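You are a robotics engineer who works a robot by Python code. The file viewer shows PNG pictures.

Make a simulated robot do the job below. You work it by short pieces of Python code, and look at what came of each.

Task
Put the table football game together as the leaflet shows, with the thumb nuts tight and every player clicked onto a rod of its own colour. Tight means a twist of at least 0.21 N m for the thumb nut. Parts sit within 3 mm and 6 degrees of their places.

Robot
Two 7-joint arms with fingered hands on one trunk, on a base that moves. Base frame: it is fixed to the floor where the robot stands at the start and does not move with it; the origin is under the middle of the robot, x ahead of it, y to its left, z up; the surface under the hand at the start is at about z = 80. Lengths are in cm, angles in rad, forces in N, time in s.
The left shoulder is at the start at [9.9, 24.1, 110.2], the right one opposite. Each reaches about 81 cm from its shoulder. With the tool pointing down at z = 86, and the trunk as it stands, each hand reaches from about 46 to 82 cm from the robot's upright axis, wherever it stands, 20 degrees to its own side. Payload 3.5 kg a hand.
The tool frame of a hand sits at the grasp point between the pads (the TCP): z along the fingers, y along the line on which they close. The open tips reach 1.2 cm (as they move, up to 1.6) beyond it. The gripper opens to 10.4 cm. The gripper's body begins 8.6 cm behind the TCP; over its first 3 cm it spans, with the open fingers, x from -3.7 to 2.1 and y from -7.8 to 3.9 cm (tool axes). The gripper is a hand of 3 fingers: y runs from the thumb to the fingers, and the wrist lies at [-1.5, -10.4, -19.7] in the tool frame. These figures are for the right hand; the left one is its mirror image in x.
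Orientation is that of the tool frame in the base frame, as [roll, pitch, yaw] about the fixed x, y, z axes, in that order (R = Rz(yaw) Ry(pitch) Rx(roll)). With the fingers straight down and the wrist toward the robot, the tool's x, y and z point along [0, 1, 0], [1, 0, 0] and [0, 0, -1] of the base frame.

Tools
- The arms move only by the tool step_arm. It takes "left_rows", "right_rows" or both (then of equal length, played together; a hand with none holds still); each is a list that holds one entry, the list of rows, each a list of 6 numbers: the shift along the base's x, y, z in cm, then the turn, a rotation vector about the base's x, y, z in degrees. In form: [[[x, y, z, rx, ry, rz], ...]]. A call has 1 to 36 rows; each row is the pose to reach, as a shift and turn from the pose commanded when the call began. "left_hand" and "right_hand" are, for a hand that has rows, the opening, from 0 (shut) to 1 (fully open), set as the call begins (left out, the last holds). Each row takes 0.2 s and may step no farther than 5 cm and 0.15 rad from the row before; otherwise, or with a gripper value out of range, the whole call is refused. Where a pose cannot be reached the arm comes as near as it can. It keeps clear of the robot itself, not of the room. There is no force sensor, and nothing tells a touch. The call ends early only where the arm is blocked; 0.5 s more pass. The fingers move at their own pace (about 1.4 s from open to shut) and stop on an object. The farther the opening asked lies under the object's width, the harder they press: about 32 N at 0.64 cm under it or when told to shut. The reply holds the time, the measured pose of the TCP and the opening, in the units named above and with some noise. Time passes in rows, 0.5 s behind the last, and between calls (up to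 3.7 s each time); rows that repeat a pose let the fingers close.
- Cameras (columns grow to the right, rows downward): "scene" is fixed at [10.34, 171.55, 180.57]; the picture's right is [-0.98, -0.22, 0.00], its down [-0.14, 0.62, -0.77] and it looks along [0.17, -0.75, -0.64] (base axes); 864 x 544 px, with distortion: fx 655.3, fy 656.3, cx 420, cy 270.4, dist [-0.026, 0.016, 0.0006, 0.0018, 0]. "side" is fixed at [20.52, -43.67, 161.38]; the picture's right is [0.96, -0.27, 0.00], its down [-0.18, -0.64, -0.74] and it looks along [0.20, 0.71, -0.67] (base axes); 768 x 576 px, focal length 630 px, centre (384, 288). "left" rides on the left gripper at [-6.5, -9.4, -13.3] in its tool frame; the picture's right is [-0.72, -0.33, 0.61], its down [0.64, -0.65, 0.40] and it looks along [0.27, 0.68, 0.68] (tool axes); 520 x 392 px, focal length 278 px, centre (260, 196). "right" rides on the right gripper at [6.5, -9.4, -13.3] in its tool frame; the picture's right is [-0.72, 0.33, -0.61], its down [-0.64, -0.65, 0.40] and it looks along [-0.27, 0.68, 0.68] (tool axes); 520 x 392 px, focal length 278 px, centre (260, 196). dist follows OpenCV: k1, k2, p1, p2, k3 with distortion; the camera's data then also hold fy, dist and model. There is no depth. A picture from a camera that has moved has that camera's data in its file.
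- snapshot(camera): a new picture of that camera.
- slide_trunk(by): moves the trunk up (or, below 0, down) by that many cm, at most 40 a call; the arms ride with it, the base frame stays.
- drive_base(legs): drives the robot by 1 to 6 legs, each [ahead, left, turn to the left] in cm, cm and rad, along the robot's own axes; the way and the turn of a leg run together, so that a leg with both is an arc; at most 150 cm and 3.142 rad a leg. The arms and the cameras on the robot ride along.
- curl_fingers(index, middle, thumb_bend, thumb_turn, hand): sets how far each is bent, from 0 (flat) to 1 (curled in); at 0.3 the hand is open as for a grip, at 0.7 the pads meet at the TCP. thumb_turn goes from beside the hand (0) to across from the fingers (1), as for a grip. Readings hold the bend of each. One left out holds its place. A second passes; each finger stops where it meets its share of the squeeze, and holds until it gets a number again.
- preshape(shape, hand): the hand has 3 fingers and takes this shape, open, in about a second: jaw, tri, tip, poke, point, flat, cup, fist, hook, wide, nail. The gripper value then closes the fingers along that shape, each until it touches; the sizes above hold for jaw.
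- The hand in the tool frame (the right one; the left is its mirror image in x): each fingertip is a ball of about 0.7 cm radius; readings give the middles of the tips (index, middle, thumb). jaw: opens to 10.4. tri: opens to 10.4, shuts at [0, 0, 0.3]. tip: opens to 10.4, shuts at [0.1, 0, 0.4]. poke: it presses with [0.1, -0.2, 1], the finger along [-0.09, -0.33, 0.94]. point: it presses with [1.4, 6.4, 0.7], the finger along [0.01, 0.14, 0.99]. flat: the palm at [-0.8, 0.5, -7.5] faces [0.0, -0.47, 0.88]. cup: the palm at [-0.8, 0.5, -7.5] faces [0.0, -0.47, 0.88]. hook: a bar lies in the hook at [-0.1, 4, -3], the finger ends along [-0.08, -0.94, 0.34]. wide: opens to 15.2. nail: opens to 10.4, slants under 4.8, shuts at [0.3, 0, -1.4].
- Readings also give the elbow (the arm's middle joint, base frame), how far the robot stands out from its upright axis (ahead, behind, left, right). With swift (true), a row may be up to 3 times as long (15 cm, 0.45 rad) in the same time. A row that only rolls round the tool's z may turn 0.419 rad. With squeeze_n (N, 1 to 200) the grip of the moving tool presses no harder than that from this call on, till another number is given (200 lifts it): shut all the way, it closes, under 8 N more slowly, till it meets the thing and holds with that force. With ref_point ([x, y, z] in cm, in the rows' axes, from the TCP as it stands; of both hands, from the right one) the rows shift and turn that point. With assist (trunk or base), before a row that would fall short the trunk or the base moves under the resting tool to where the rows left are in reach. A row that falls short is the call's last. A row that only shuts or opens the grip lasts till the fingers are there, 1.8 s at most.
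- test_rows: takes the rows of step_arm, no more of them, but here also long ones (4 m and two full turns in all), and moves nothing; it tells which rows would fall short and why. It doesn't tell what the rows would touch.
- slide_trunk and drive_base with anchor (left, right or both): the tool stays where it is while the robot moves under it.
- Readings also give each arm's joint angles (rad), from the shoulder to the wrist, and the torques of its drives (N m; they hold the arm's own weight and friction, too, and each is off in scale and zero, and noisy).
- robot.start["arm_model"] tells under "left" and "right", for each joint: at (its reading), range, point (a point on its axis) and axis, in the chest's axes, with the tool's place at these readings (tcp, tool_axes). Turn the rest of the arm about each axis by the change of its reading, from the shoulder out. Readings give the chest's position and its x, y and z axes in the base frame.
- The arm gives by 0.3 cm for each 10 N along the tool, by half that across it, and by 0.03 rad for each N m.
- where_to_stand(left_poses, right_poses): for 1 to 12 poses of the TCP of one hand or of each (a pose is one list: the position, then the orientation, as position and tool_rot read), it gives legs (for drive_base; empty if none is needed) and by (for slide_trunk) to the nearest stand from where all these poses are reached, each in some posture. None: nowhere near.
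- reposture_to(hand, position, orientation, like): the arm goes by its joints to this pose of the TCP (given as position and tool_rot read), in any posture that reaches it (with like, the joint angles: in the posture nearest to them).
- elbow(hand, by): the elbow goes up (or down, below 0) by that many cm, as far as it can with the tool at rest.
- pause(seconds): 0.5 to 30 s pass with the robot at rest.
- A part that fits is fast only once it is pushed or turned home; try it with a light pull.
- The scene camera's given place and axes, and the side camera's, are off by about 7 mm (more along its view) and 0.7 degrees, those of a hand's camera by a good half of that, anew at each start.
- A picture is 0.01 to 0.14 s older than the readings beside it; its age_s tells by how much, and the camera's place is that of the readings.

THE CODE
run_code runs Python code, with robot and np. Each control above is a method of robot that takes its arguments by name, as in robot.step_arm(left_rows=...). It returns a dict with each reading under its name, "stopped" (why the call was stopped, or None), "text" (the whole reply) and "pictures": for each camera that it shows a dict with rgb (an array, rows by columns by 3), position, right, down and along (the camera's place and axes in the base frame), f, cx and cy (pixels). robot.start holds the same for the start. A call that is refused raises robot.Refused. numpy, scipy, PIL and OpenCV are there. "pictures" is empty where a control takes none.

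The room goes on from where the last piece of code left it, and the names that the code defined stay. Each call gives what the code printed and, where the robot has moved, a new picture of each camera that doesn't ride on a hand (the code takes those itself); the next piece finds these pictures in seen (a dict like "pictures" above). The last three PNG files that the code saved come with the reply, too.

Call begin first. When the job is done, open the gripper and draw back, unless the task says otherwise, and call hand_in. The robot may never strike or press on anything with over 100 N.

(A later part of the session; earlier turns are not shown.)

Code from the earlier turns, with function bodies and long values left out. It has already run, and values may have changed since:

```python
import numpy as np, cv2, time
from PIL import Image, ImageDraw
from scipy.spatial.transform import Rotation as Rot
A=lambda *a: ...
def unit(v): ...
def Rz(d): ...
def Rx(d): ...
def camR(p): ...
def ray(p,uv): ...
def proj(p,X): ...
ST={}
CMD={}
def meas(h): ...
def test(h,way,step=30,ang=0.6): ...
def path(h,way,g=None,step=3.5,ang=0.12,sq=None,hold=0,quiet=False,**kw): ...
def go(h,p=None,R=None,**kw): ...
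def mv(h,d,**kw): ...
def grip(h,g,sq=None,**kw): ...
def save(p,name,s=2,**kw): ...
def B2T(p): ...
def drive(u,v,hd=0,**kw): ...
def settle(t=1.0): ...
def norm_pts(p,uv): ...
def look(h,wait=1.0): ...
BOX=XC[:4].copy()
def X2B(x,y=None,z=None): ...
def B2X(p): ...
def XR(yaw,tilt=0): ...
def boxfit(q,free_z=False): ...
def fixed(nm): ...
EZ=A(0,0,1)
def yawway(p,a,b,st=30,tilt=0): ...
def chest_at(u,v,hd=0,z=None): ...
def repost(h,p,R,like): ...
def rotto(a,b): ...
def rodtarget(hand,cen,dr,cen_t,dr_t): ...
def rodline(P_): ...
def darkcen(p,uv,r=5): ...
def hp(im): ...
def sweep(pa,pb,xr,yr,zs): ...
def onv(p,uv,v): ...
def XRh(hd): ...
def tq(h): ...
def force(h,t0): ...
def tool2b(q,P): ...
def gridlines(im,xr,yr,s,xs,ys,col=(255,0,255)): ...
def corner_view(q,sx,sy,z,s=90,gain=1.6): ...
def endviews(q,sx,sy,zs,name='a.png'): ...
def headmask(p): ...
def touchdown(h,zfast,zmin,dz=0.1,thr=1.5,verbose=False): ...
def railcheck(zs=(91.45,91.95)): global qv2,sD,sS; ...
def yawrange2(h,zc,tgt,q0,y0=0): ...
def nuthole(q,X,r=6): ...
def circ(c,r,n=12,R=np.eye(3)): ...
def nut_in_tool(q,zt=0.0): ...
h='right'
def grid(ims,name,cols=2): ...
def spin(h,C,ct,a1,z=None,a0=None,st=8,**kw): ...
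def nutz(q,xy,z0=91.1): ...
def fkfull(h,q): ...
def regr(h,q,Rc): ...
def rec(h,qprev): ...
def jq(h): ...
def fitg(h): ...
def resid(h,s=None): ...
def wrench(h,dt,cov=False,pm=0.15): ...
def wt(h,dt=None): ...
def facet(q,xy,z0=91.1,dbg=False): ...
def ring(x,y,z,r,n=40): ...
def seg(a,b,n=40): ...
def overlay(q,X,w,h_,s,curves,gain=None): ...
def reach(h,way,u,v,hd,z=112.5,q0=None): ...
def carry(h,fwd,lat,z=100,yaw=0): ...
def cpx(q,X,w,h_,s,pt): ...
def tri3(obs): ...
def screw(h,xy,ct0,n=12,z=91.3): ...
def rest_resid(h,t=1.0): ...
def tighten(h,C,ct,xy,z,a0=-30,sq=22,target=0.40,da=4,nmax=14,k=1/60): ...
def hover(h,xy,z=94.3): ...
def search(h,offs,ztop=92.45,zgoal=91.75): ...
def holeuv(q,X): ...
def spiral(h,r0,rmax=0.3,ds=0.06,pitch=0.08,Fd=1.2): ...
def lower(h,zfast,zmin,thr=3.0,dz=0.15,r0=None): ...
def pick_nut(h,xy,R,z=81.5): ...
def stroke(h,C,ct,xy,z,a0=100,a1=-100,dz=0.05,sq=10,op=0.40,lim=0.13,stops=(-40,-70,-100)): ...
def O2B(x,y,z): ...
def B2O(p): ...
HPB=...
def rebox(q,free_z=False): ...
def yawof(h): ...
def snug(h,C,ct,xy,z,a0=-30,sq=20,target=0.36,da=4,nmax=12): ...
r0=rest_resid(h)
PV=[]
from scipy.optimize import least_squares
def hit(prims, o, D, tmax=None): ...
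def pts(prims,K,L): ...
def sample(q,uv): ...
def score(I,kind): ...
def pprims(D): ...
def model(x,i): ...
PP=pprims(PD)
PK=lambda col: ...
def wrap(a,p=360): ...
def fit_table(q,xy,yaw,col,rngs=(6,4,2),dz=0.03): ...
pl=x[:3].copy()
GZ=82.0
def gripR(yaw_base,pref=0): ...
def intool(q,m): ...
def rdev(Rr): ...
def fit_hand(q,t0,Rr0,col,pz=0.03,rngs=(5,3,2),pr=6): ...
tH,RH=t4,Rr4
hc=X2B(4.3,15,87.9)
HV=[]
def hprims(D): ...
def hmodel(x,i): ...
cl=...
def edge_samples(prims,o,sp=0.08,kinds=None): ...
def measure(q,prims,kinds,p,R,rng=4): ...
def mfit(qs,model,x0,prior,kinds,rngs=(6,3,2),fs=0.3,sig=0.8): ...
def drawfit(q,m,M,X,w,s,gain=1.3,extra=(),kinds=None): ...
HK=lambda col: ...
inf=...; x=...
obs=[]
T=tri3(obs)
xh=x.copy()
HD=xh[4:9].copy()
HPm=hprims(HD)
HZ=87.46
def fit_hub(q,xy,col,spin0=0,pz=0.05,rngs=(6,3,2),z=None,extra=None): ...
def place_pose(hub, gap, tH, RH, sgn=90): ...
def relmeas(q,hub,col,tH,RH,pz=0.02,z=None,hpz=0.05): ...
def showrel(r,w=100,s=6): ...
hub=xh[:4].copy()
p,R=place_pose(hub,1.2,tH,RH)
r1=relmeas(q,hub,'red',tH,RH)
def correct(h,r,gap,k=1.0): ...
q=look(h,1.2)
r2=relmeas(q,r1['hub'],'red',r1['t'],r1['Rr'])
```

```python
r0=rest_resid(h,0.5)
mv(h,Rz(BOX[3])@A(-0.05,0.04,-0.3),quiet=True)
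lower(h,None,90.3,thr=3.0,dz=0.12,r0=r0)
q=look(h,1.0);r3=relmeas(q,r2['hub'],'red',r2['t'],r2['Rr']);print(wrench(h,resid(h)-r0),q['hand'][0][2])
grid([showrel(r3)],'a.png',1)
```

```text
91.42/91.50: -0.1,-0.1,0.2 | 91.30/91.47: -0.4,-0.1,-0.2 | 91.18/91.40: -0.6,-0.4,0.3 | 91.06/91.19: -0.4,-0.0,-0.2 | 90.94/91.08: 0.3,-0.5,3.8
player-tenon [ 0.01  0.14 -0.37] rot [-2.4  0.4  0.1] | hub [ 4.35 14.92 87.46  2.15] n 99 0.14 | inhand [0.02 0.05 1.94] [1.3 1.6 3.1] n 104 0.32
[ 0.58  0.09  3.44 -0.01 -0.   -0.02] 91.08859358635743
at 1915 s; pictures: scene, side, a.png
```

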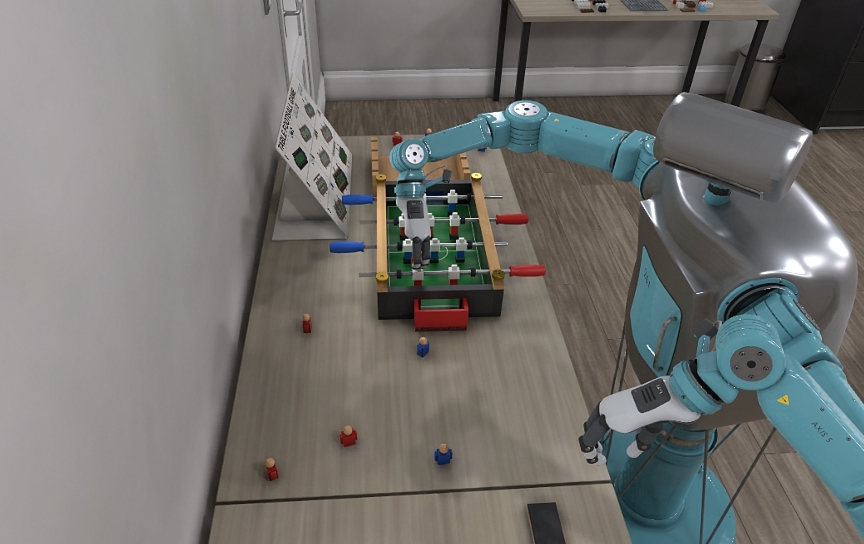

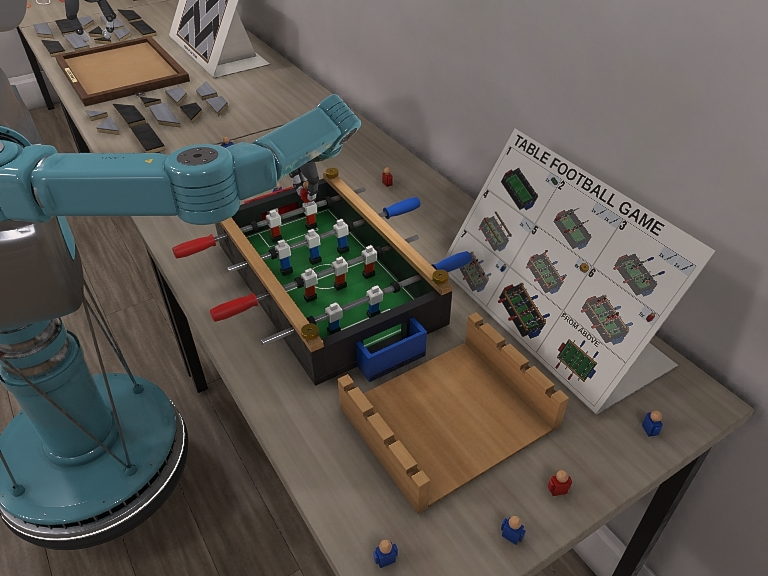

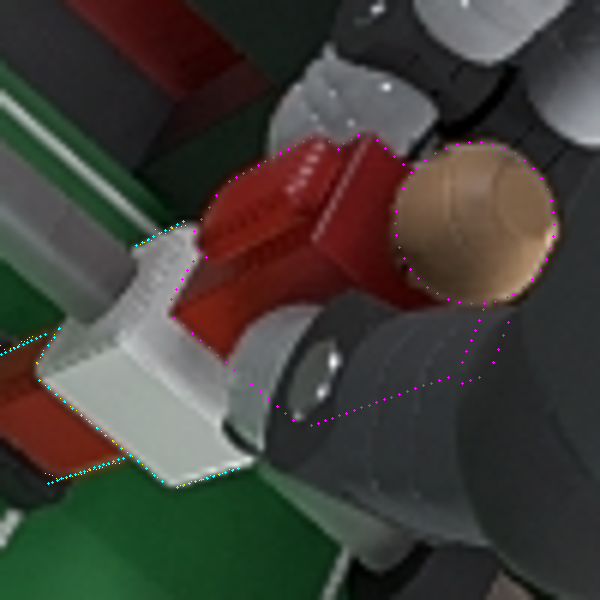

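```python
def press(h,r0,Fmax=15,zmin=89.8,dz=0.08):
    out=[];log=[]
    while CMD[h][0][2]>zmin:
        mv(h,(0,0,-dz),quiet=True);F=wrench(h,resid(h)-r0)[:3]@Rz(BOX[3]);z=meas(h)[0][2];log.append((CMD[h][0][2],z,*F))
        out.append(f"{CMD[h][0][2]:.2f}/{z:.2f}: {F[0]:.1f},{F[1]:.1f},{F[2]:.1f}")
        if F[2]>Fmax or np.hypot(F[0],F[1])>7: break
    print(' | '.join(out));return np.array(log)
lg=press(h,r0,12)
q=look(h,1.0);r4=relmeas(q,r3['hub'],'red',r3['t'],r3['Rr']);print(wrench(h,resid(h)-r0),q['hand'][0][2],q['tips'].ravel())
grid([showrel(r4)],'a.png',1)
```

```text
90.86/91.06: 0.3,0.8,3.8 | 90.78/91.04: -0.6,-0.0,5.1 | 90.70/91.11: 0.4,-0.2,7.7 | 90.62/90.55: -0.5,0.1,-0.0 | 90.54/90.54: -0.5,0.1,0.8 | 90.46/90.40: -0.2,0.0,1.0 | 90.38/90.33: -0.6,0.0,1.2 | 90.30/90.33: -0.1,0.1,1.5 | 90.22/90.42: -0.3,-0.2,0.9 | 90.14/90.43: -0.5,0.6,1.8 | 90.06/90.42: -0.5,-0.1,4.1 | 89.98/90.42: -2.2,1.0,5.4 | 89.90/90.41: -0.4,0.9,5.5 | 89.82/90.40: -0.5,0.6,7.0 | 89.74/90.39: -2.4,1.2,7.0
player-tenon [ 0.07  0.11 -1.08] rot [-0.   0.  -0.3] | hub [ 4.28 15.01 87.48  0.73] n 94 0.21 | inhand [0.01 0.09 1.94] [0.6 1.2 3.6] n 108 0.27
[-2.08  0.38  7.17 -0.14 -0.07 -0.1 ] 90.38829028111323 [ 0.91  1.17  0.41 -0.89  1.14  0.52  0.11 -1.41  0.31]
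at 1923 s; pictures: scene, side, a.png
```

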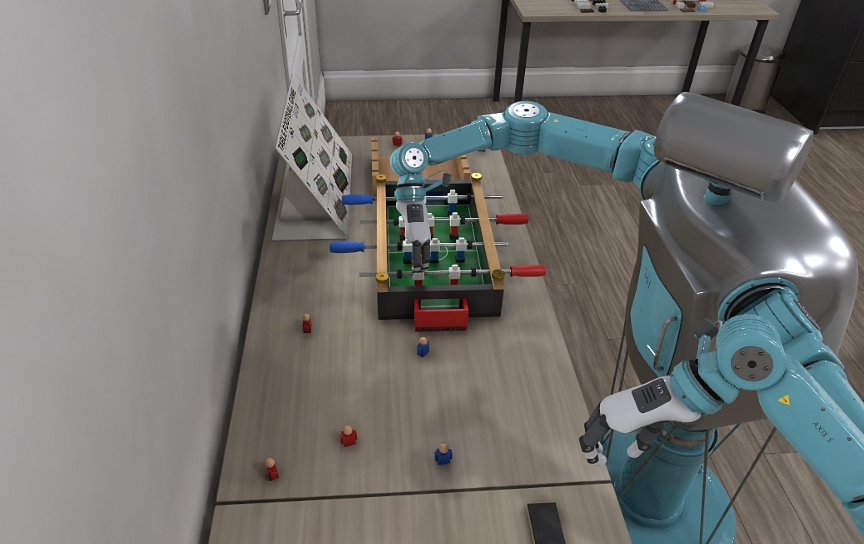

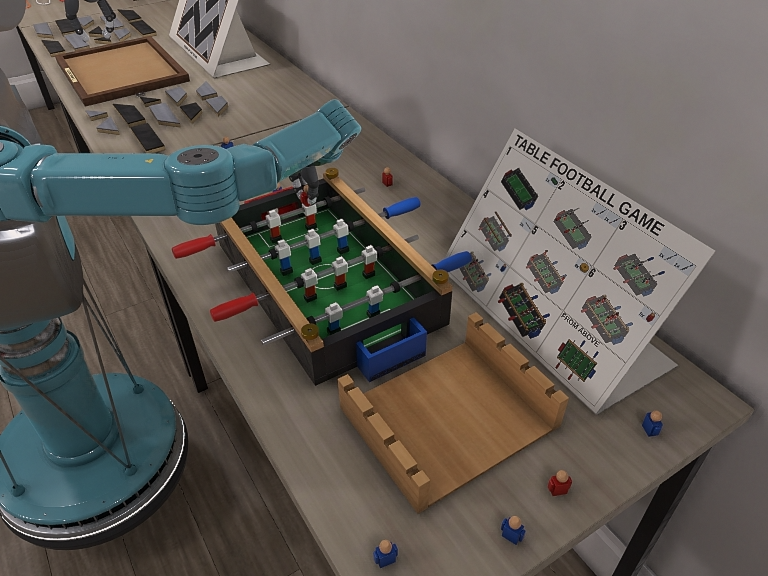

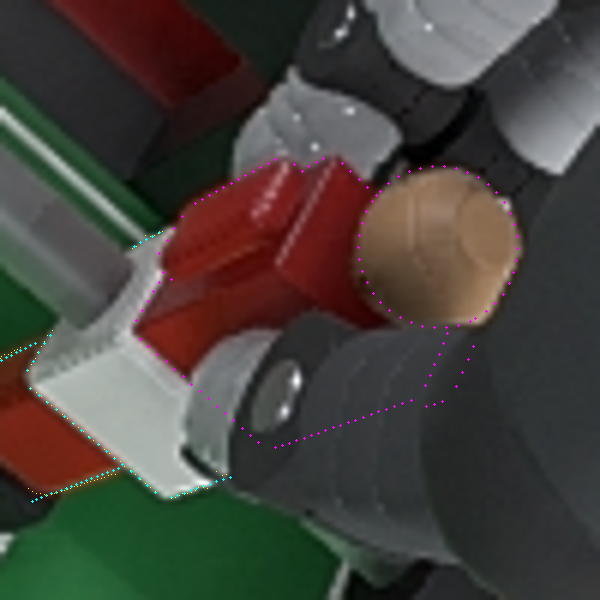

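```python
lg=press(h,r0,13,zmin=89.2,dz=0.12)
def pull(h,r0,z0,Fmin=-4,dmax=1.3):
    p=CMD[h][0].copy();p[2]=z0;go(h,p,None,quiet=True,step=0.4);out=[]
    while CMD[h][0][2]<z0+dmax:
        mv(h,(0,0,0.15),quiet=True);F=wrench(h,resid(h)-r0)[:3]@Rz(BOX[3]);out.append(f"{CMD[h][0][2]:.2f}/{meas(h)[0][2]:.2f}: {F[2]:.1f}")
        if F[2]<Fmin: break
    print('pull',' | '.join(out));return F[2]
pull(h,r0,90.3)
q=look(h,1.0);r5=relmeas(q,r4['hub'],'red',r4['t'],r4['Rr'],z=q['hand'][0][2]-(90.39-87.48));print(wrench(h,resid(h)-r0),q['hand'][0][2])
grid([showrel(r5)],'a.png',1)
```

```text
89.62/90.15: -2.9,0.6,10.2 | 89.50/90.15: -0.8,0.3,10.4 | 89.38/90.13: -0.8,-0.2,12.1 | 89.26/90.10: -0.6,-0.9,14.0
pull 90.45/90.51: -1.8 | 90.60/90.51: -1.7 | 90.75/90.69: -4.2
player-tenon [ 0.04  0.08 -1.09] rot [ 1.3 -0.8 -0.5] | hub [ 4.31 14.98 87.82  1.14] n 90 0.15 | inhand [-0.04  0.05  1.93] [-1.2  0.2  3.8] n 107 0.28
[-0.87  1.3  -3.62  0.   -0.02 -0.  ] 90.71316488740689
at 1928 s; pictures: scene, side, a.png
```

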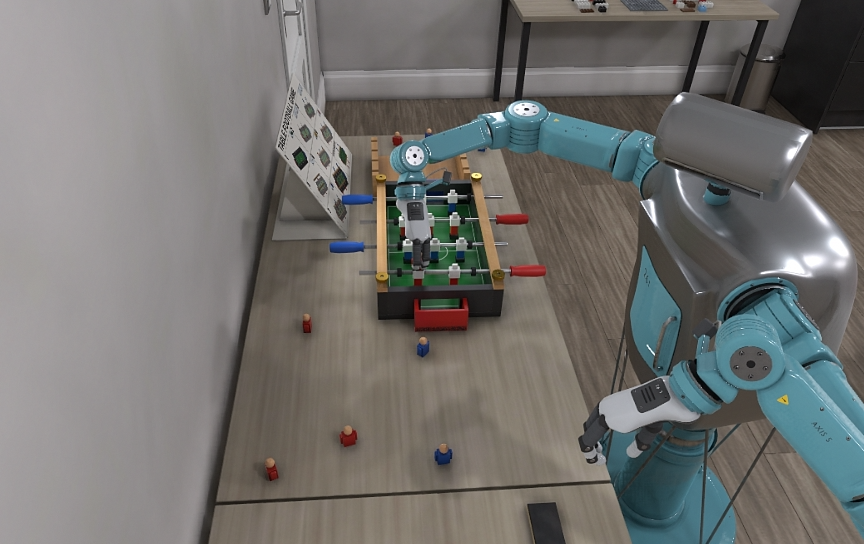

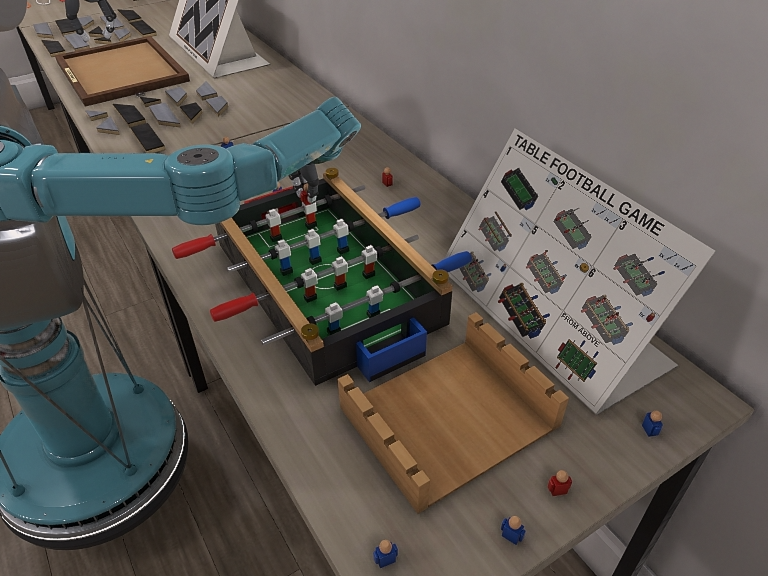

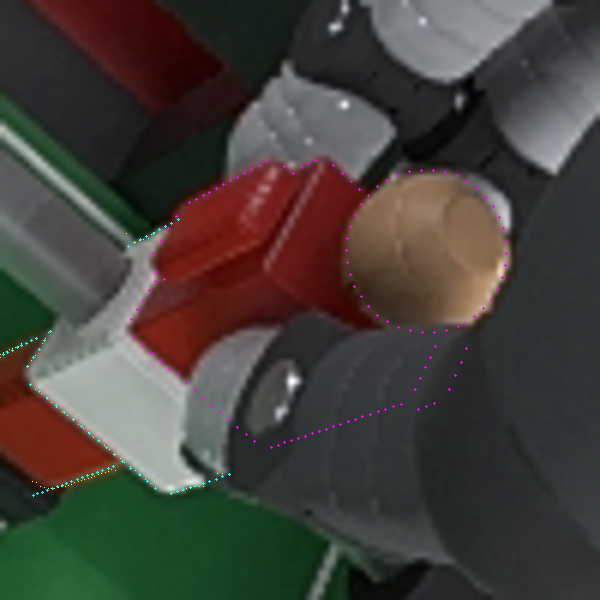

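```python
p=CMD[h][0].copy();p[2]=90.25;go(h,p,None,step=0.3,quiet=True)
mv(h,Rz(BOX[3])@A(-0.25,0,0),quiet=True)
grip(h,0.38,sq=7,quiet=True)
mv(h,(0,0,4.5),step=1,quiet=True)
q=look(h,1.2)
def fit_done(q,xy,col,spin0=0,z=None,pz=0.1,gap0=0):
    def m(x,i):
        pr=[(p[0],p[1]+A(0,0,1.1+x[4]),p[2]) for p in PP]+HPm
        return pr,X2B(x[0],x[1],x[2]),Rz(BOX[3])@Rx(x[3])
    kinds=PK(col)+HK(col)
    x,inf=mfit([q],m,[xy[0],xy[1],HZ if z is None else z,spin0,gap0],[1,0.3,pz,10,0.5],kinds,(6,4,2))
    return x,inf,m(x,0),kinds
x,inf,m,kinds=fit_done(q,(4.1,15),'red');print(x,inf['n'],inf['res'],inf['sd'])
x2,inf2,m2=fit_hub(q,(-3.9,15),'red');print(x2,inf2['n'],inf2['res'])
boxfit(q,True)
grid([drawfit(q,m,inf['Ms'][0],m[1]+A(0,0,1.5),110,6,1.1,kinds=kinds),drawfit(q,m2,inf2['Ms'][0],m2[1],110,6,1.1,kinds=HK('red'))],'a.png')
```

```text
[ 4.1  14.86 87.49  2.47  0.1 ] 212 0.16674175356850246 [0.02 0.03 0.07 0.25 0.05]
[-3.85 14.87 87.48  2.62] 102 0.42834002774385993
boxfit dxyz [-0.12 -0.04  0.02] dth -0.09 n 259 res 0.006
at 1933 s; pictures: scene, side, a.png
```

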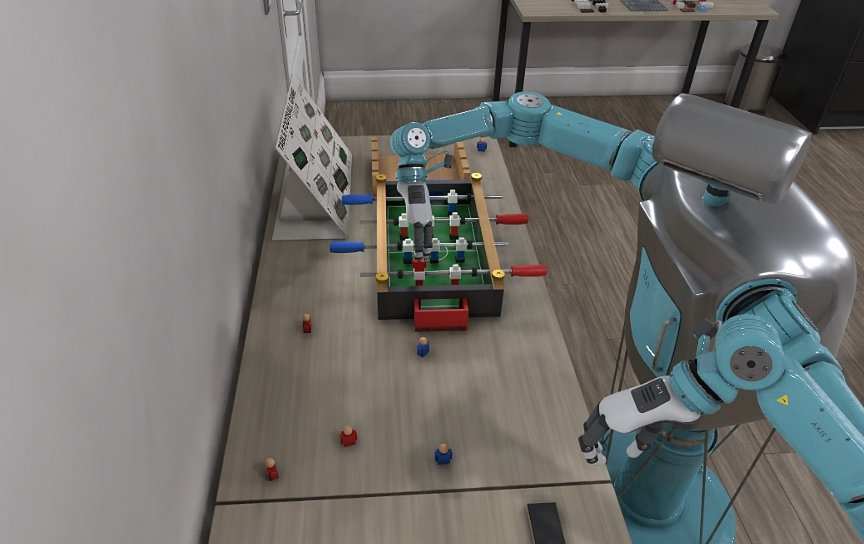

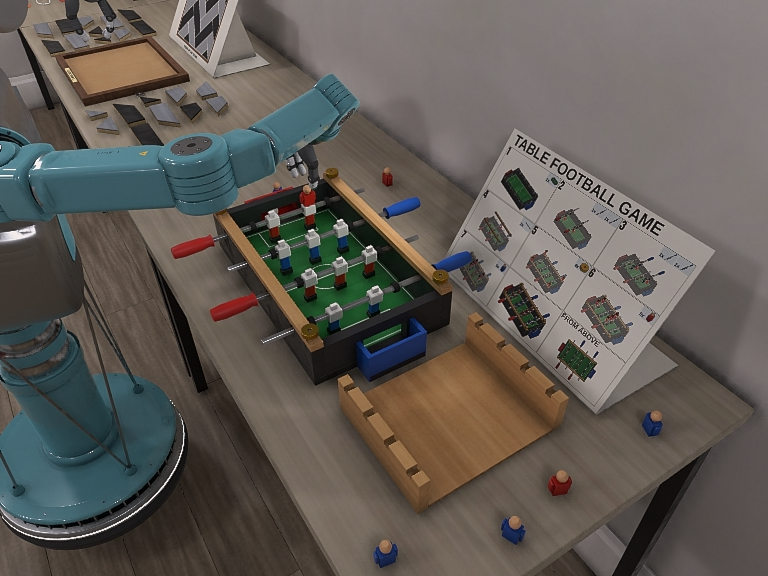

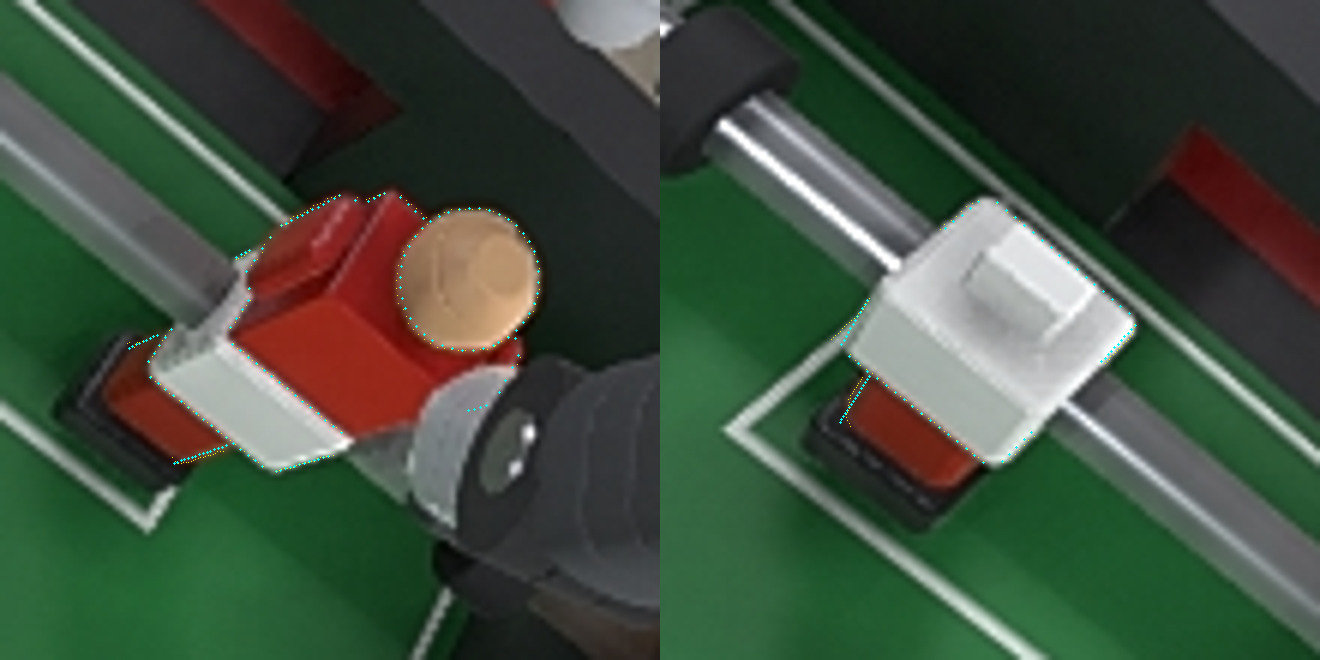

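```python
for q_ in HV+[r['q'] for r in (r1,r2,r3,r4,r5)]:
    try: boxfit(q_,True)
    except Exception as e: print(e)
def init_yaw(q,c,col):
    u=proj(q,A(c[0],c[1],82.2));g=np.stack(np.meshgrid(np.arange(-36,37)+int(u[0]),np.arange(-36,37)+int(u[1])),-1).reshape(-1,2)
    g=g[(g[:,0]>=0)&(g[:,0]<520)&(g[:,1]>=0)&(g[:,1]<392)]
    I=q['rgb'][g[:,1],g[:,0]].astype(float);mk=score(I,col)>0;hd=score(I,'head')>0
    o=A(q['position']);D=np.array([unit(ray(q,a)[1]) for a in g[::1]]) if False else (np.c_[norm_pts(q,g.astype(float))[:,:2],np.ones(len(g))]@camR(q))
    D/=np.linalg.norm(D,axis=1)[:,None];best=[]
    for yw in range(0,180,10):
        for dx in(-.3,0,.3):
            for dy in(-.3,0,.3):
                R=Rz(yw);p=A(c[0]+dx,c[1]+dy,80.1);oo=R.T@(o-p);DD=D@R
                tb=hit(PP[:3],oo,DD);th=hit(PP[3:],oo,DD);b=np.isfinite(tb)&(tb<th)
                best.append(((b&mk).sum()/max(1,(b|mk).sum()),yw,p[0],p[1]))
    best.sort(reverse=True);return best[0]
print(init_yaw(PV[0],HPB['r2'],'red'),init_yaw(PV[1],HPB['r2'],'red'),pl)
def survey(key,yaw,z=88,col=None):
    col='red' if key[0]=='r' else 'blue';c=HPB[key];R=XR(yaw);p=c-R@A(2.0,0.5,0);p[2]=z
    p0=CMD[h][0];zt=max(p0[2],99)
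    way=[(A(p0[0],p0[1],zt),None),(A(p[0],p[1],zt),R),(p,R,2)]
    tx=test(h,way)
    if not tx.startswith('every'): print(tx);return None
    path(h,way,quiet=True,g=0.38)
    q=look(h,1.2);b=init_yaw(q,c,col)
    x,inf,m=fit_table(q,b[2:4],b[1],col);print(key,'iou',round(b[0],2),B2X(A(x[0],x[1],0))[:2],'normal yaw (box)',round(wrap(x[2]+90-BOX[3],180),1),x[3],inf['n'],round(inf['res'],2))
    grid([drawfit(q,m,inf['Ms'][0],m[1]+A(0,0,2),80,6,kinds=PK(col)),save(q,None,1.2)],'a.png');return x
carry(h,54,-21,z=102,yaw=0)
drive(-2.5,68,30)
xp=survey('r1',10)
```

```text
boxfit dxyz [ 0.01 -0.04 -0.11] dth 0.02 n 199 res 0.008
boxfit dxyz [-0.08  0.02  0.  ] dth 0.12 n 272 res 0.011
boxfit dxyz [-0.19 -0.06  0.02] dth 0.05 n 173 res 0.005
boxfit dxyz [-0.18  0.01 -0.08] dth -0.1 n 240 res 0.007
boxfit dxyz [-0.14  0.01  0.01] dth -0.07 n 239 res 0.006
boxfit dxyz [-0.16 -0.04 -0.02] dth -0.11 n 256 res 0.005
boxfit dxyz [-0.16  0.01  0.17] dth -0.12 n 216 res 0.003
boxfit dxyz [-0.13  0.01  0.06] dth -0.01 n 275 res 0.004
(np.float64(0.8810344827586207), 150, np.float64(9.679620398606048), np.float64(74.56884714974106)) (np.float64(0.9091778202676865), 140, np.float64(9.679620398606048), np.float64(74.56884714974106)) [  9.67  74.58 -37.5 ]
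base (array([-2.53, 67.96]), np.float64(30.1825392007275)) None
r1 iou 0.79 [28.61 24.06] normal yaw (box) -1.6 -0.008356529649280907 166 0.16
at 1945 s; pictures: scene, side, a.png
```

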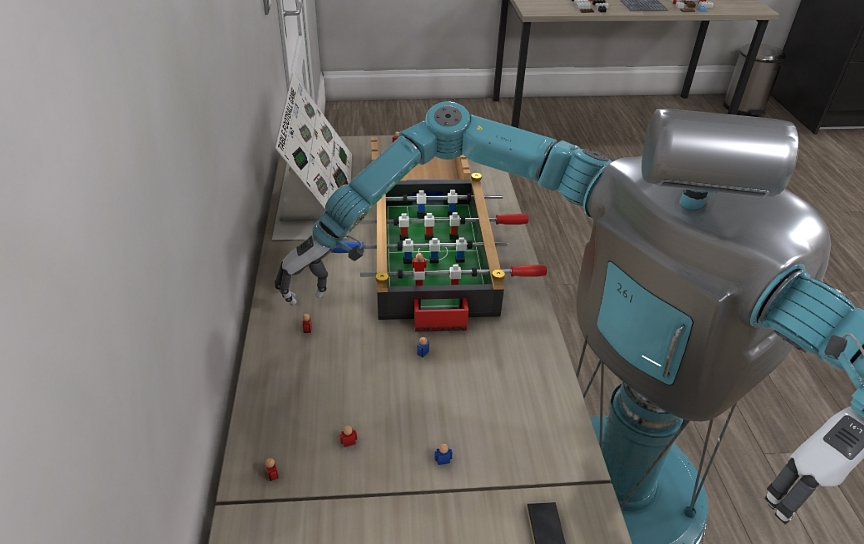

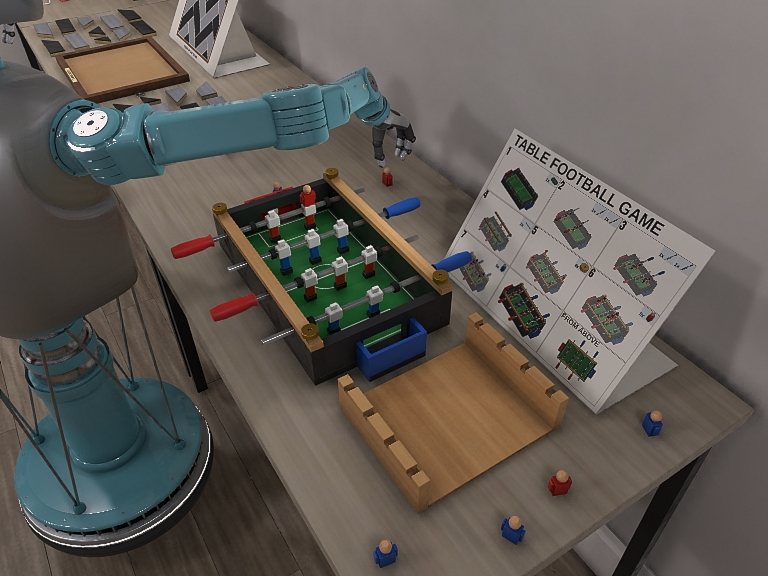

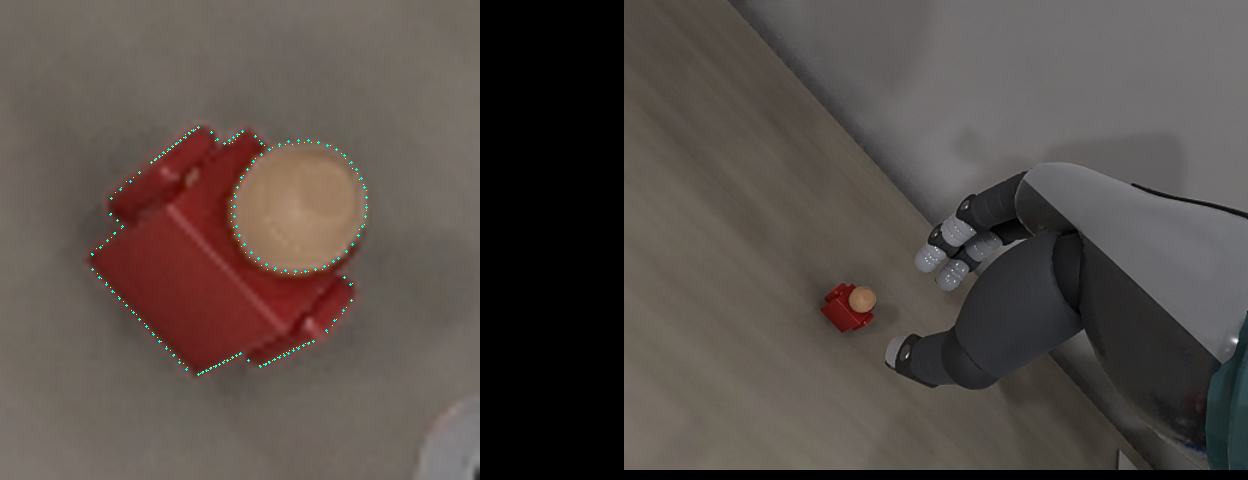

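```python
def pick_player(xp,col,pref=0):
    a,R=gripR(xp[2],pref);c=A(xp[0],xp[1],0)
    pp=c.copy();pp[2]=GZ
    tx=test(h,yawway(c+A(0,0,87.5),yawof(h),a+1e-3,15)+[(pp,R)])
    if not tx.startswith('every'): print(tx);return None
    spin(h,c,A(0,0,0),a,z=87.5,g=0.38)
    q=look(h,1.0);x1,inf,m=fit_table(q,xp[:2],xp[2],col)
    assert inf['n']>70 and inf['res']<0.35 and np.linalg.norm(x1[:2]-xp[:2])<0.6,(x1,inf['n'],inf['res'])
    d=m[1]-q['hand'][0];d[2]=GZ-q['hand'][0][2]
    a,R=gripR(x1[2],a)
    go(h,CMD[h][0]+d,R,step=1,quiet=True)
    q2=look(h,1.0);x2,inf2,m2=fit_table(q2,x1[:2],x1[2],col)
    t,Rr=intool(q2,m2);print('yaw',round(a,1),'open',t,rdev(Rr).round(1),'dz',round(x2[3],2),inf2['n'],round(inf2['res'],2))
    assert np.hypot(t[0],t[1])<0.5
    mv(h,R@A(t[0]+0.02,t[1]-0.03,0),quiet=True)
    grip(h,0,sq=7,hold=3,quiet=True)
    grip(h,0,sq=12,hold=1,quiet=True)
    q3=look(h,0.7);t3,Rr3,inf3,m3=fit_hand(q3,A(0,0,t[2]),Rr,col);print('shut',t3,rdev(Rr3).round(1),inf3['n'],round(inf3['res'],2),q3['tips'].ravel(),ST[h+'_gripper_width'],'z',round(q3['hand'][0][2]-80.1,2))
    mv(h,(0,0,3),step=0.8,quiet=True)
    q4=look(h,0.7);t4,Rr4,inf4,m4=fit_hand(q4,t3,Rr3,col);print('lift',t4,rdev(Rr4).round(1),inf4['n'],round(inf4['res'],2),ST[h+'_gripper_width'])
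    grid([drawfit(q2,m2,inf2['Ms'][0],m2[1]+A(0,0,2),90,5,kinds=PK(col)),drawfit(q4,m4,inf4['Ms'][0],m4[1]+A(0,0,2),90,5,kinds=PK(col))],'a.png')
    return t4,Rr4
tH,RH=pick_player(xp,'red')
```

```text
yaw -1.5 open [ 0.04 -0.14  1.85] [ 0.  -0.2  0.8] dz -0.03 149 0.31
shut [0.04 0.04 1.85] [-0.4  0.1  0.8] 114 0.2 [ 0.93  1.33  0.38 -0.79  1.29  0.38  0.06 -1.32  0.31] 1.1 z 1.97
lift [0.04 0.06 1.84] [-0.7 -1.6  2.9] 117 0.17 1.1
at 1955 s; pictures: scene, side, a.png
```

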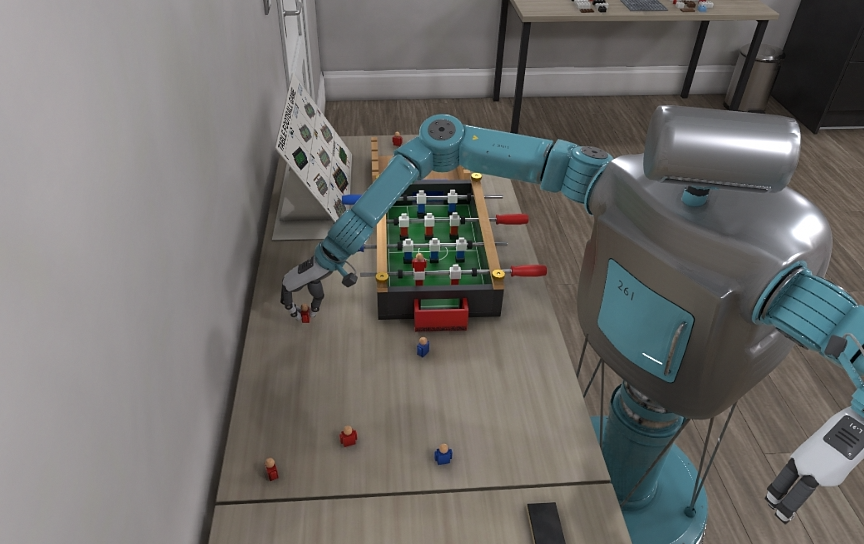

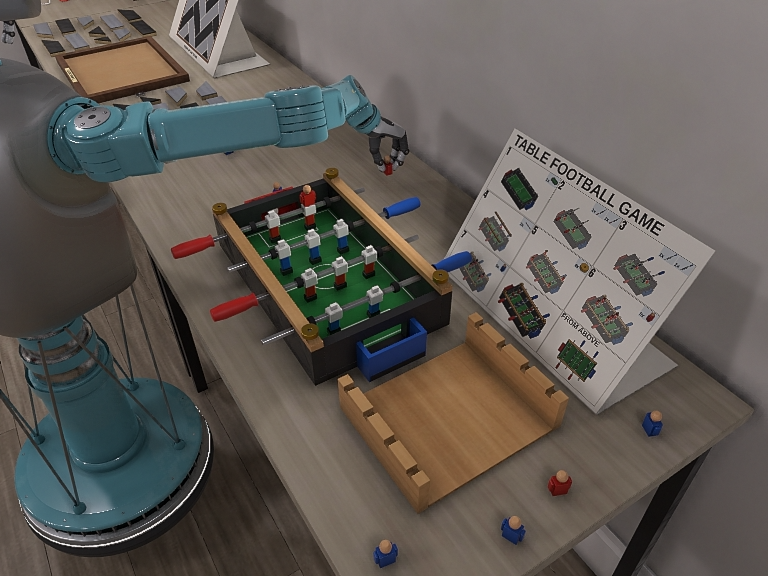

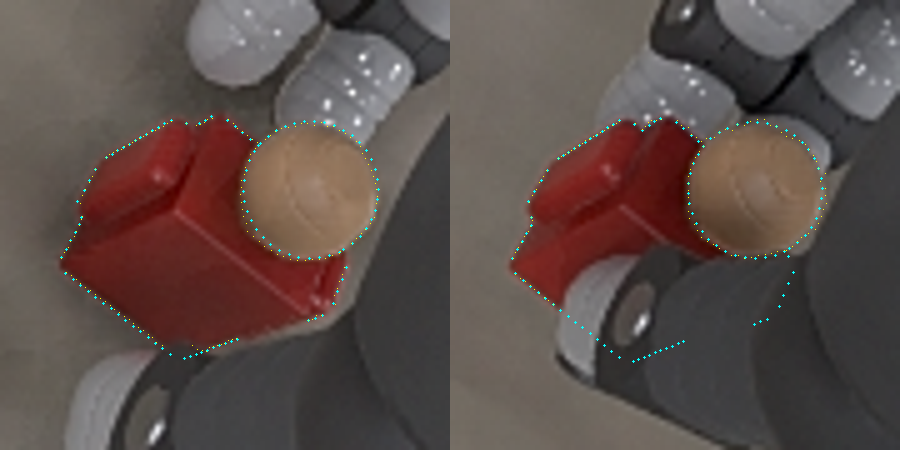

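```python
import io,contextlib
def boxz(q):
    try:
        with contextlib.redirect_stdout(io.StringIO()): dd,dth=boxfit(q,True)
        return dd if abs(dd[2])<0.35 and np.hypot(dd[0],dd[1])<0.6 else np.zeros(3)
    except Exception as e: return np.zeros(3)
def relm(hub,col,t,Rr,wait=1.2):
    q=look(h,wait);dd=boxz(q);r=relmeas(q,hub,col,t,Rr,z=HZ+0.03+dd[2]);r['dd']=dd;return r
def stand_for(x,y): 
    t=B2T(X2B(x,y,0));return t[0]-57,t[1]+21
def align(hub,col,tH,RH):
    hub=np.array(hub,float);p,R=place_pose(hub,1.3,tH,RH);p0=CMD[h][0]
    way=yawway(A(p[0],p[1],max(p0[2],99)),yawof(h),88,25)+[(p+A(0,0,1.5),R,2),(p,R,1)]
    tx=test(h,way+[(p-A(0,0,3),R)])
    if not tx.startswith('every'): print(tx);return None
    path(h,way,quiet=True)
    r=relm(hub,col,tH,RH);rs=[r]
    for i in range(4):
        assert r['ih']['n']>50 and r['ip']['n']>50 and np.hypot(*r['e'][:2])<0.8
        correct(h,r,0.45 if np.hypot(*r['e'][:2])<0.4 else 1.0);r=relm(r['hub'],col,r['t'],r['Rr']);rs.append(r)
        if np.hypot(*r['e'][:2])<0.07 and r['e'][2]<0.7 and np.abs(r['er']).max()<1.2: break
    grid([showrel(rs[0]),showrel(rs[-1])],'a.png');return r
carry(h,56,-21,z=101)
u,v=stand_for(-3.9,15);drive(u,v,0)
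r=align((-3.87,14.9,HZ,2.5),'red',tH,RH)
```

```text
base (array([-14.8 ,  73.09]), np.float64(0.9043958695424372)) None
player-tenon [-0.07  0.13  1.32] rot [0.5 1.2 0.5] | hub [-3.93 14.88 87.4   1.92] n 95 0.09 | inhand [0.03 0.05 1.84] [-0.8 -0.4  2.2] n 95 0.19
player-tenon [0.08 0.04 0.44] rot [ 0.5 -0.3  0.6] | hub [-3.96 14.86 87.48  1.97] n 95 0.11 | inhand [0.01 0.06 1.84] [-0.9 -0.7  1.6] n 98 0.19
player-tenon [-0.03 -0.03  0.45] rot [-1.   0.9  1.2] | hub [-4.01 14.93 87.53  2.2 ] n 96 0.09 | inhand [0.03 0.06 1.84] [-0.4  0.3  0.5] n 98 0.19
player-tenon [ 0.03 -0.01  0.45] rot [-0.3 -1.   0.8] | hub [-3.99 14.99 87.52  2.12] n 98 0.1 | inhand [0.01 0.03 1.84] [-0.  -0.9 -0.1] n 97 0.14
at 1974 s; pictures: scene, side, a.png
```

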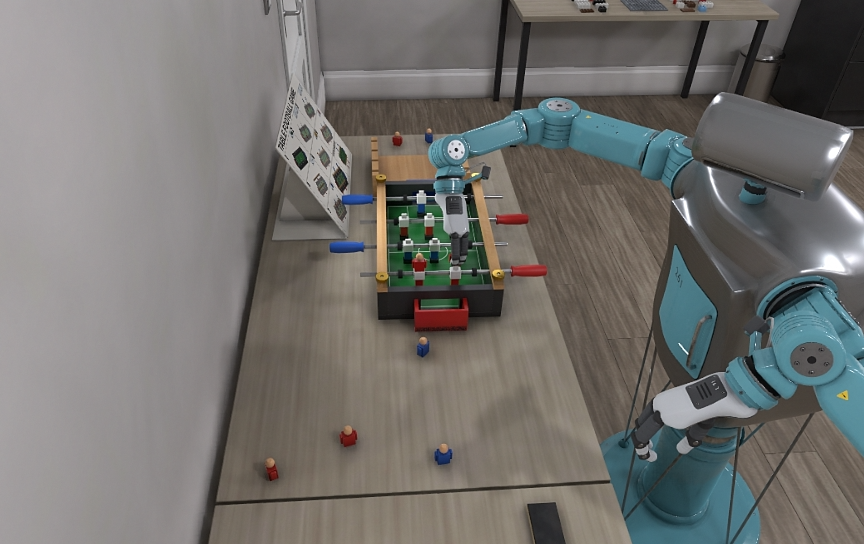

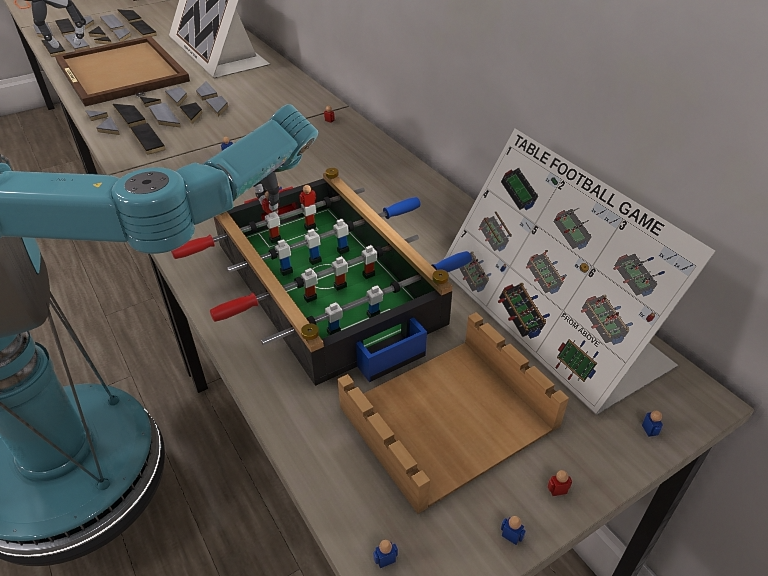

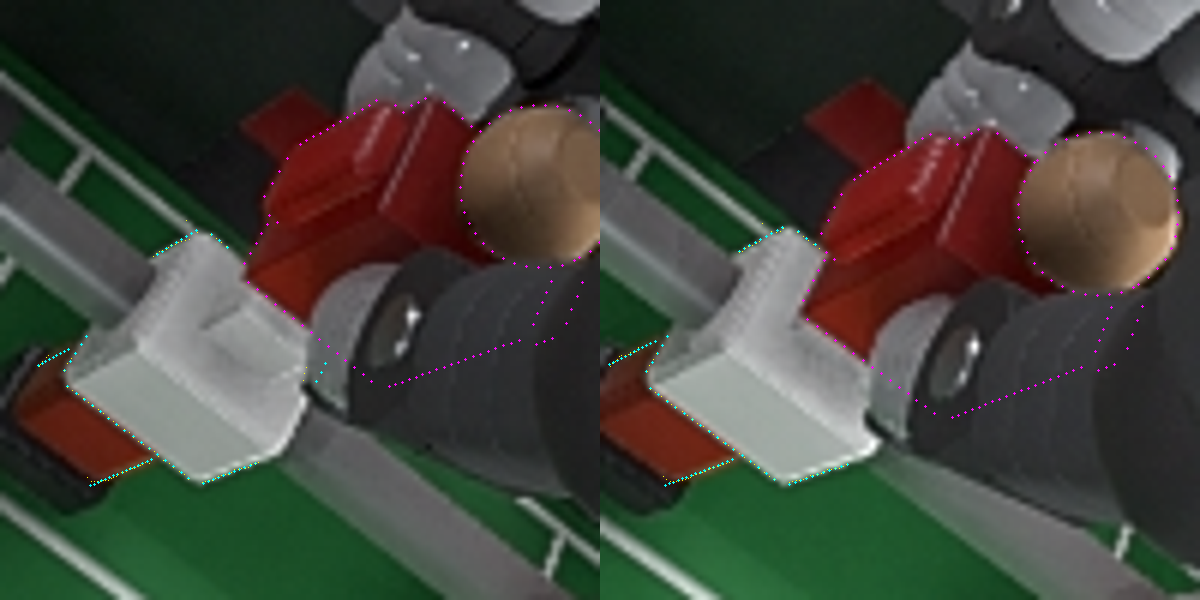

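```python
def insert(r,Fmax=12.5):
    r0=rest_resid(h,0.5);z0=CMD[h][0][2]
    mv(h,Rz(BOX[3])@A(-r['e'][0]*0.7,-r['e'][1]*0.7,-max(0,r['e'][2]-0.15)),quiet=True)
    lg=press(h,r0,Fmax,zmin=z0-r['e'][2]-2.2,dz=0.12)
    r2=relm(r['hub'],r['col'],r['t'],r['Rr'],0.7);r2['r0']=r0;r2['zseat']=z0-r['e'][2]-0.95
    grid([showrel(r2)],'a.png',1);return r2
r2=insert(r)
```

```text
91.36/91.21: 0.6,0.0,-0.4 | 91.24/91.22: 0.2,0.5,-0.5 | 91.12/91.17: -0.5,0.2,0.8 | 91.00/91.10: -0.4,-0.2,0.3 | 90.88/90.97: -0.6,0.1,0.1 | 90.76/90.81: -0.5,-0.1,0.5 | 90.64/90.60: -0.7,-0.0,0.2 | 90.52/90.55: -0.5,-0.3,0.4 | 90.40/90.46: -0.1,1.8,0.2 | 90.28/90.42: -0.1,0.2,1.6 | 90.16/90.41: -0.6,0.4,2.2 | 90.04/90.34: -0.4,0.5,3.6 | 89.92/90.29: 0.1,1.1,6.9 | 89.80/90.29: -0.0,0.6,7.9 | 89.68/90.29: -1.3,0.6,10.2 | 89.56/90.31: -0.7,0.9,12.5 | 89.44/90.29: -1.7,-0.5,14.3
player-tenon [ 0.08  0.14 -1.13] rot [-0.  -0.  -0.2] | hub [-4.   14.91 87.5   3.36] n 86 0.09 | inhand [-0.    0.18  1.84] [-1.2  0.3  0.8] n 107 0.23
at 1984 s; pictures: scene, side, a.png
```

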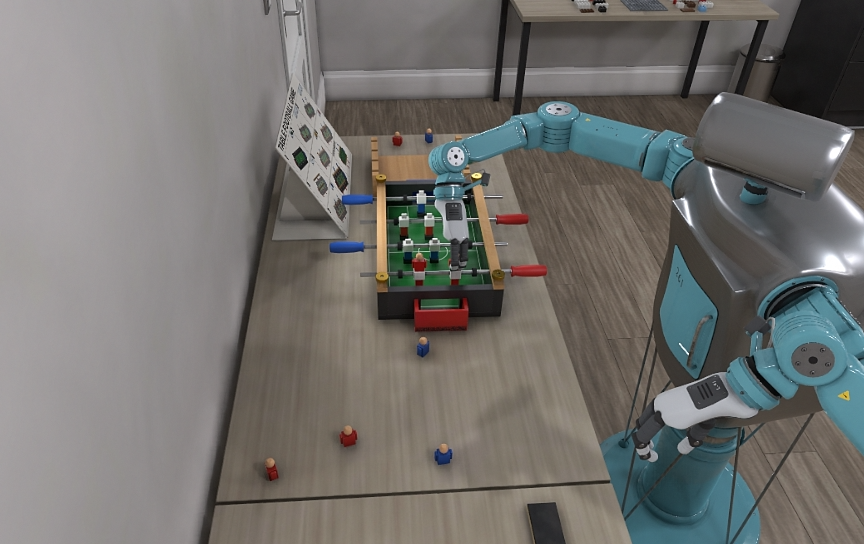

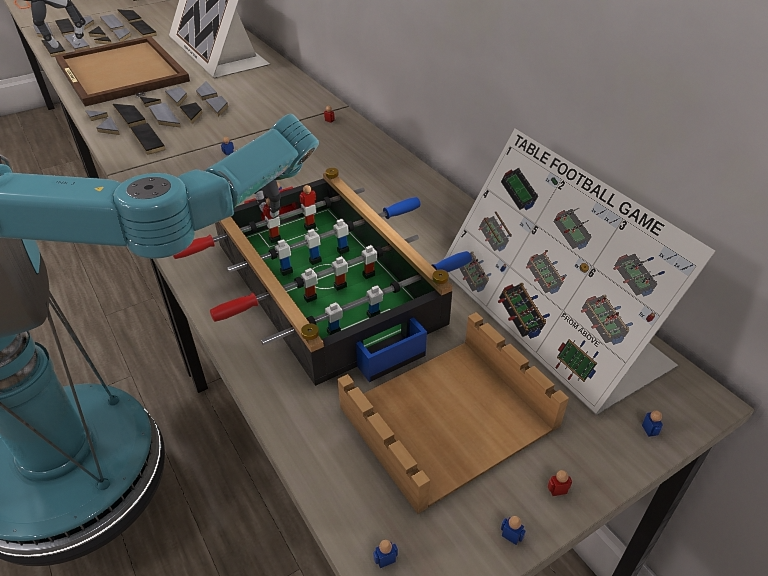

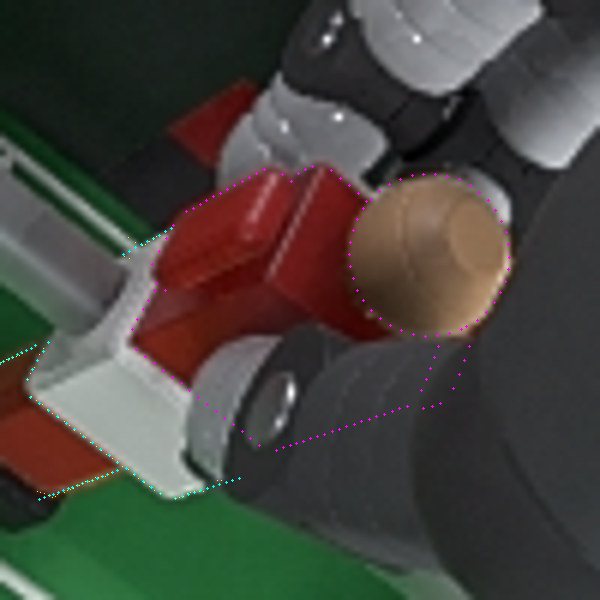

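```python
def finish(r2,xgoal,Fmin=-4.5):
    r0=r2['r0'];zs=meas(h)[0][2]
    F=pull(h,r0,zs-0.05,Fmin=Fmin,dmax=1.4)
    q=look(h,0.7);r5=relmeas(q,r2['hub'],r2['col'],r2['t'],r2['Rr'],z=r2['hub'][2]+q['hand'][0][2]-zs)
    held=F<Fmin
    p=CMD[h][0].copy();p[2]=zs-0.05;go(h,p,None,step=0.3,quiet=True)
    if not held: print('NOT HELD');return None
    r6=relm(r2['hub'],r2['col'],r2['t'],r2['Rr'],0.7)
    dx=xgoal-(r6['hub'][0]-r6['dd'][0]);sp=r6['hub'][3]
    print('dx',round(dx,2),'spin',round(sp,1))
    P=X2B(*r6['hub'][:3]);Q=Rz(BOX[3])@Rx(-sp)@Rz(-BOX[3])
    go(h,P+Q@(CMD[h][0]-P)+Rz(BOX[3])@A(dx,0,0),Q@CMD[h][1],step=0.4,quiet=True);settle(0.5)
    grip(h,0.38,sq=7,quiet=True)
    mv(h,(0,0,4.5),step=1,quiet=True)
    q=look(h,1.2);dd=boxz(q)
    x,inf,m,kinds=fit_done(q,(xgoal,r6['hub'][1]),r2['col'],z=HZ+dd[2]);print('done: x,y,z,spin,gap',x-np.r_[dd,0,0],inf['n'],round(inf['res'],2))
    grid([showrel(r5),drawfit(q,m,inf['Ms'][0],m[1]+A(0,0,1.5),100,6,1.1,kinds=kinds)],'a.png');return x
x=finish(r2,-4.0)
```

```text
pull 90.37/90.39: -1.2 | 90.52/90.40: -2.6 | 90.67/90.59: -2.9 | 90.82/90.86: -2.8 | 90.97/90.79: -3.9 | 91.12/90.83: -6.4
player-tenon [-0.09 -0.04 -1.1 ] rot [-0.9  0.6 -0.2] | hub [-3.84 14.98 88.46  3.93] n 25 0.14 | inhand [0.04 0.09 1.83] [-1.2  0.7  0.8] n 104 0.18
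player-tenon [ 0.01  0.03 -0.95] rot [-1.2 -0.2 -0.4] | hub [-3.91 14.86 87.45  5.8 ] n 77 0.08 | inhand [0.   0.12 1.83] [-2.8  0.   1.1] n 103 0.23
dx -0.25 spin 5.8
done: x,y,z,spin,gap [-3.91 14.92 87.47  1.94  0.11] 213 0.14
at 1995 s; pictures: scene, side, a.png
```

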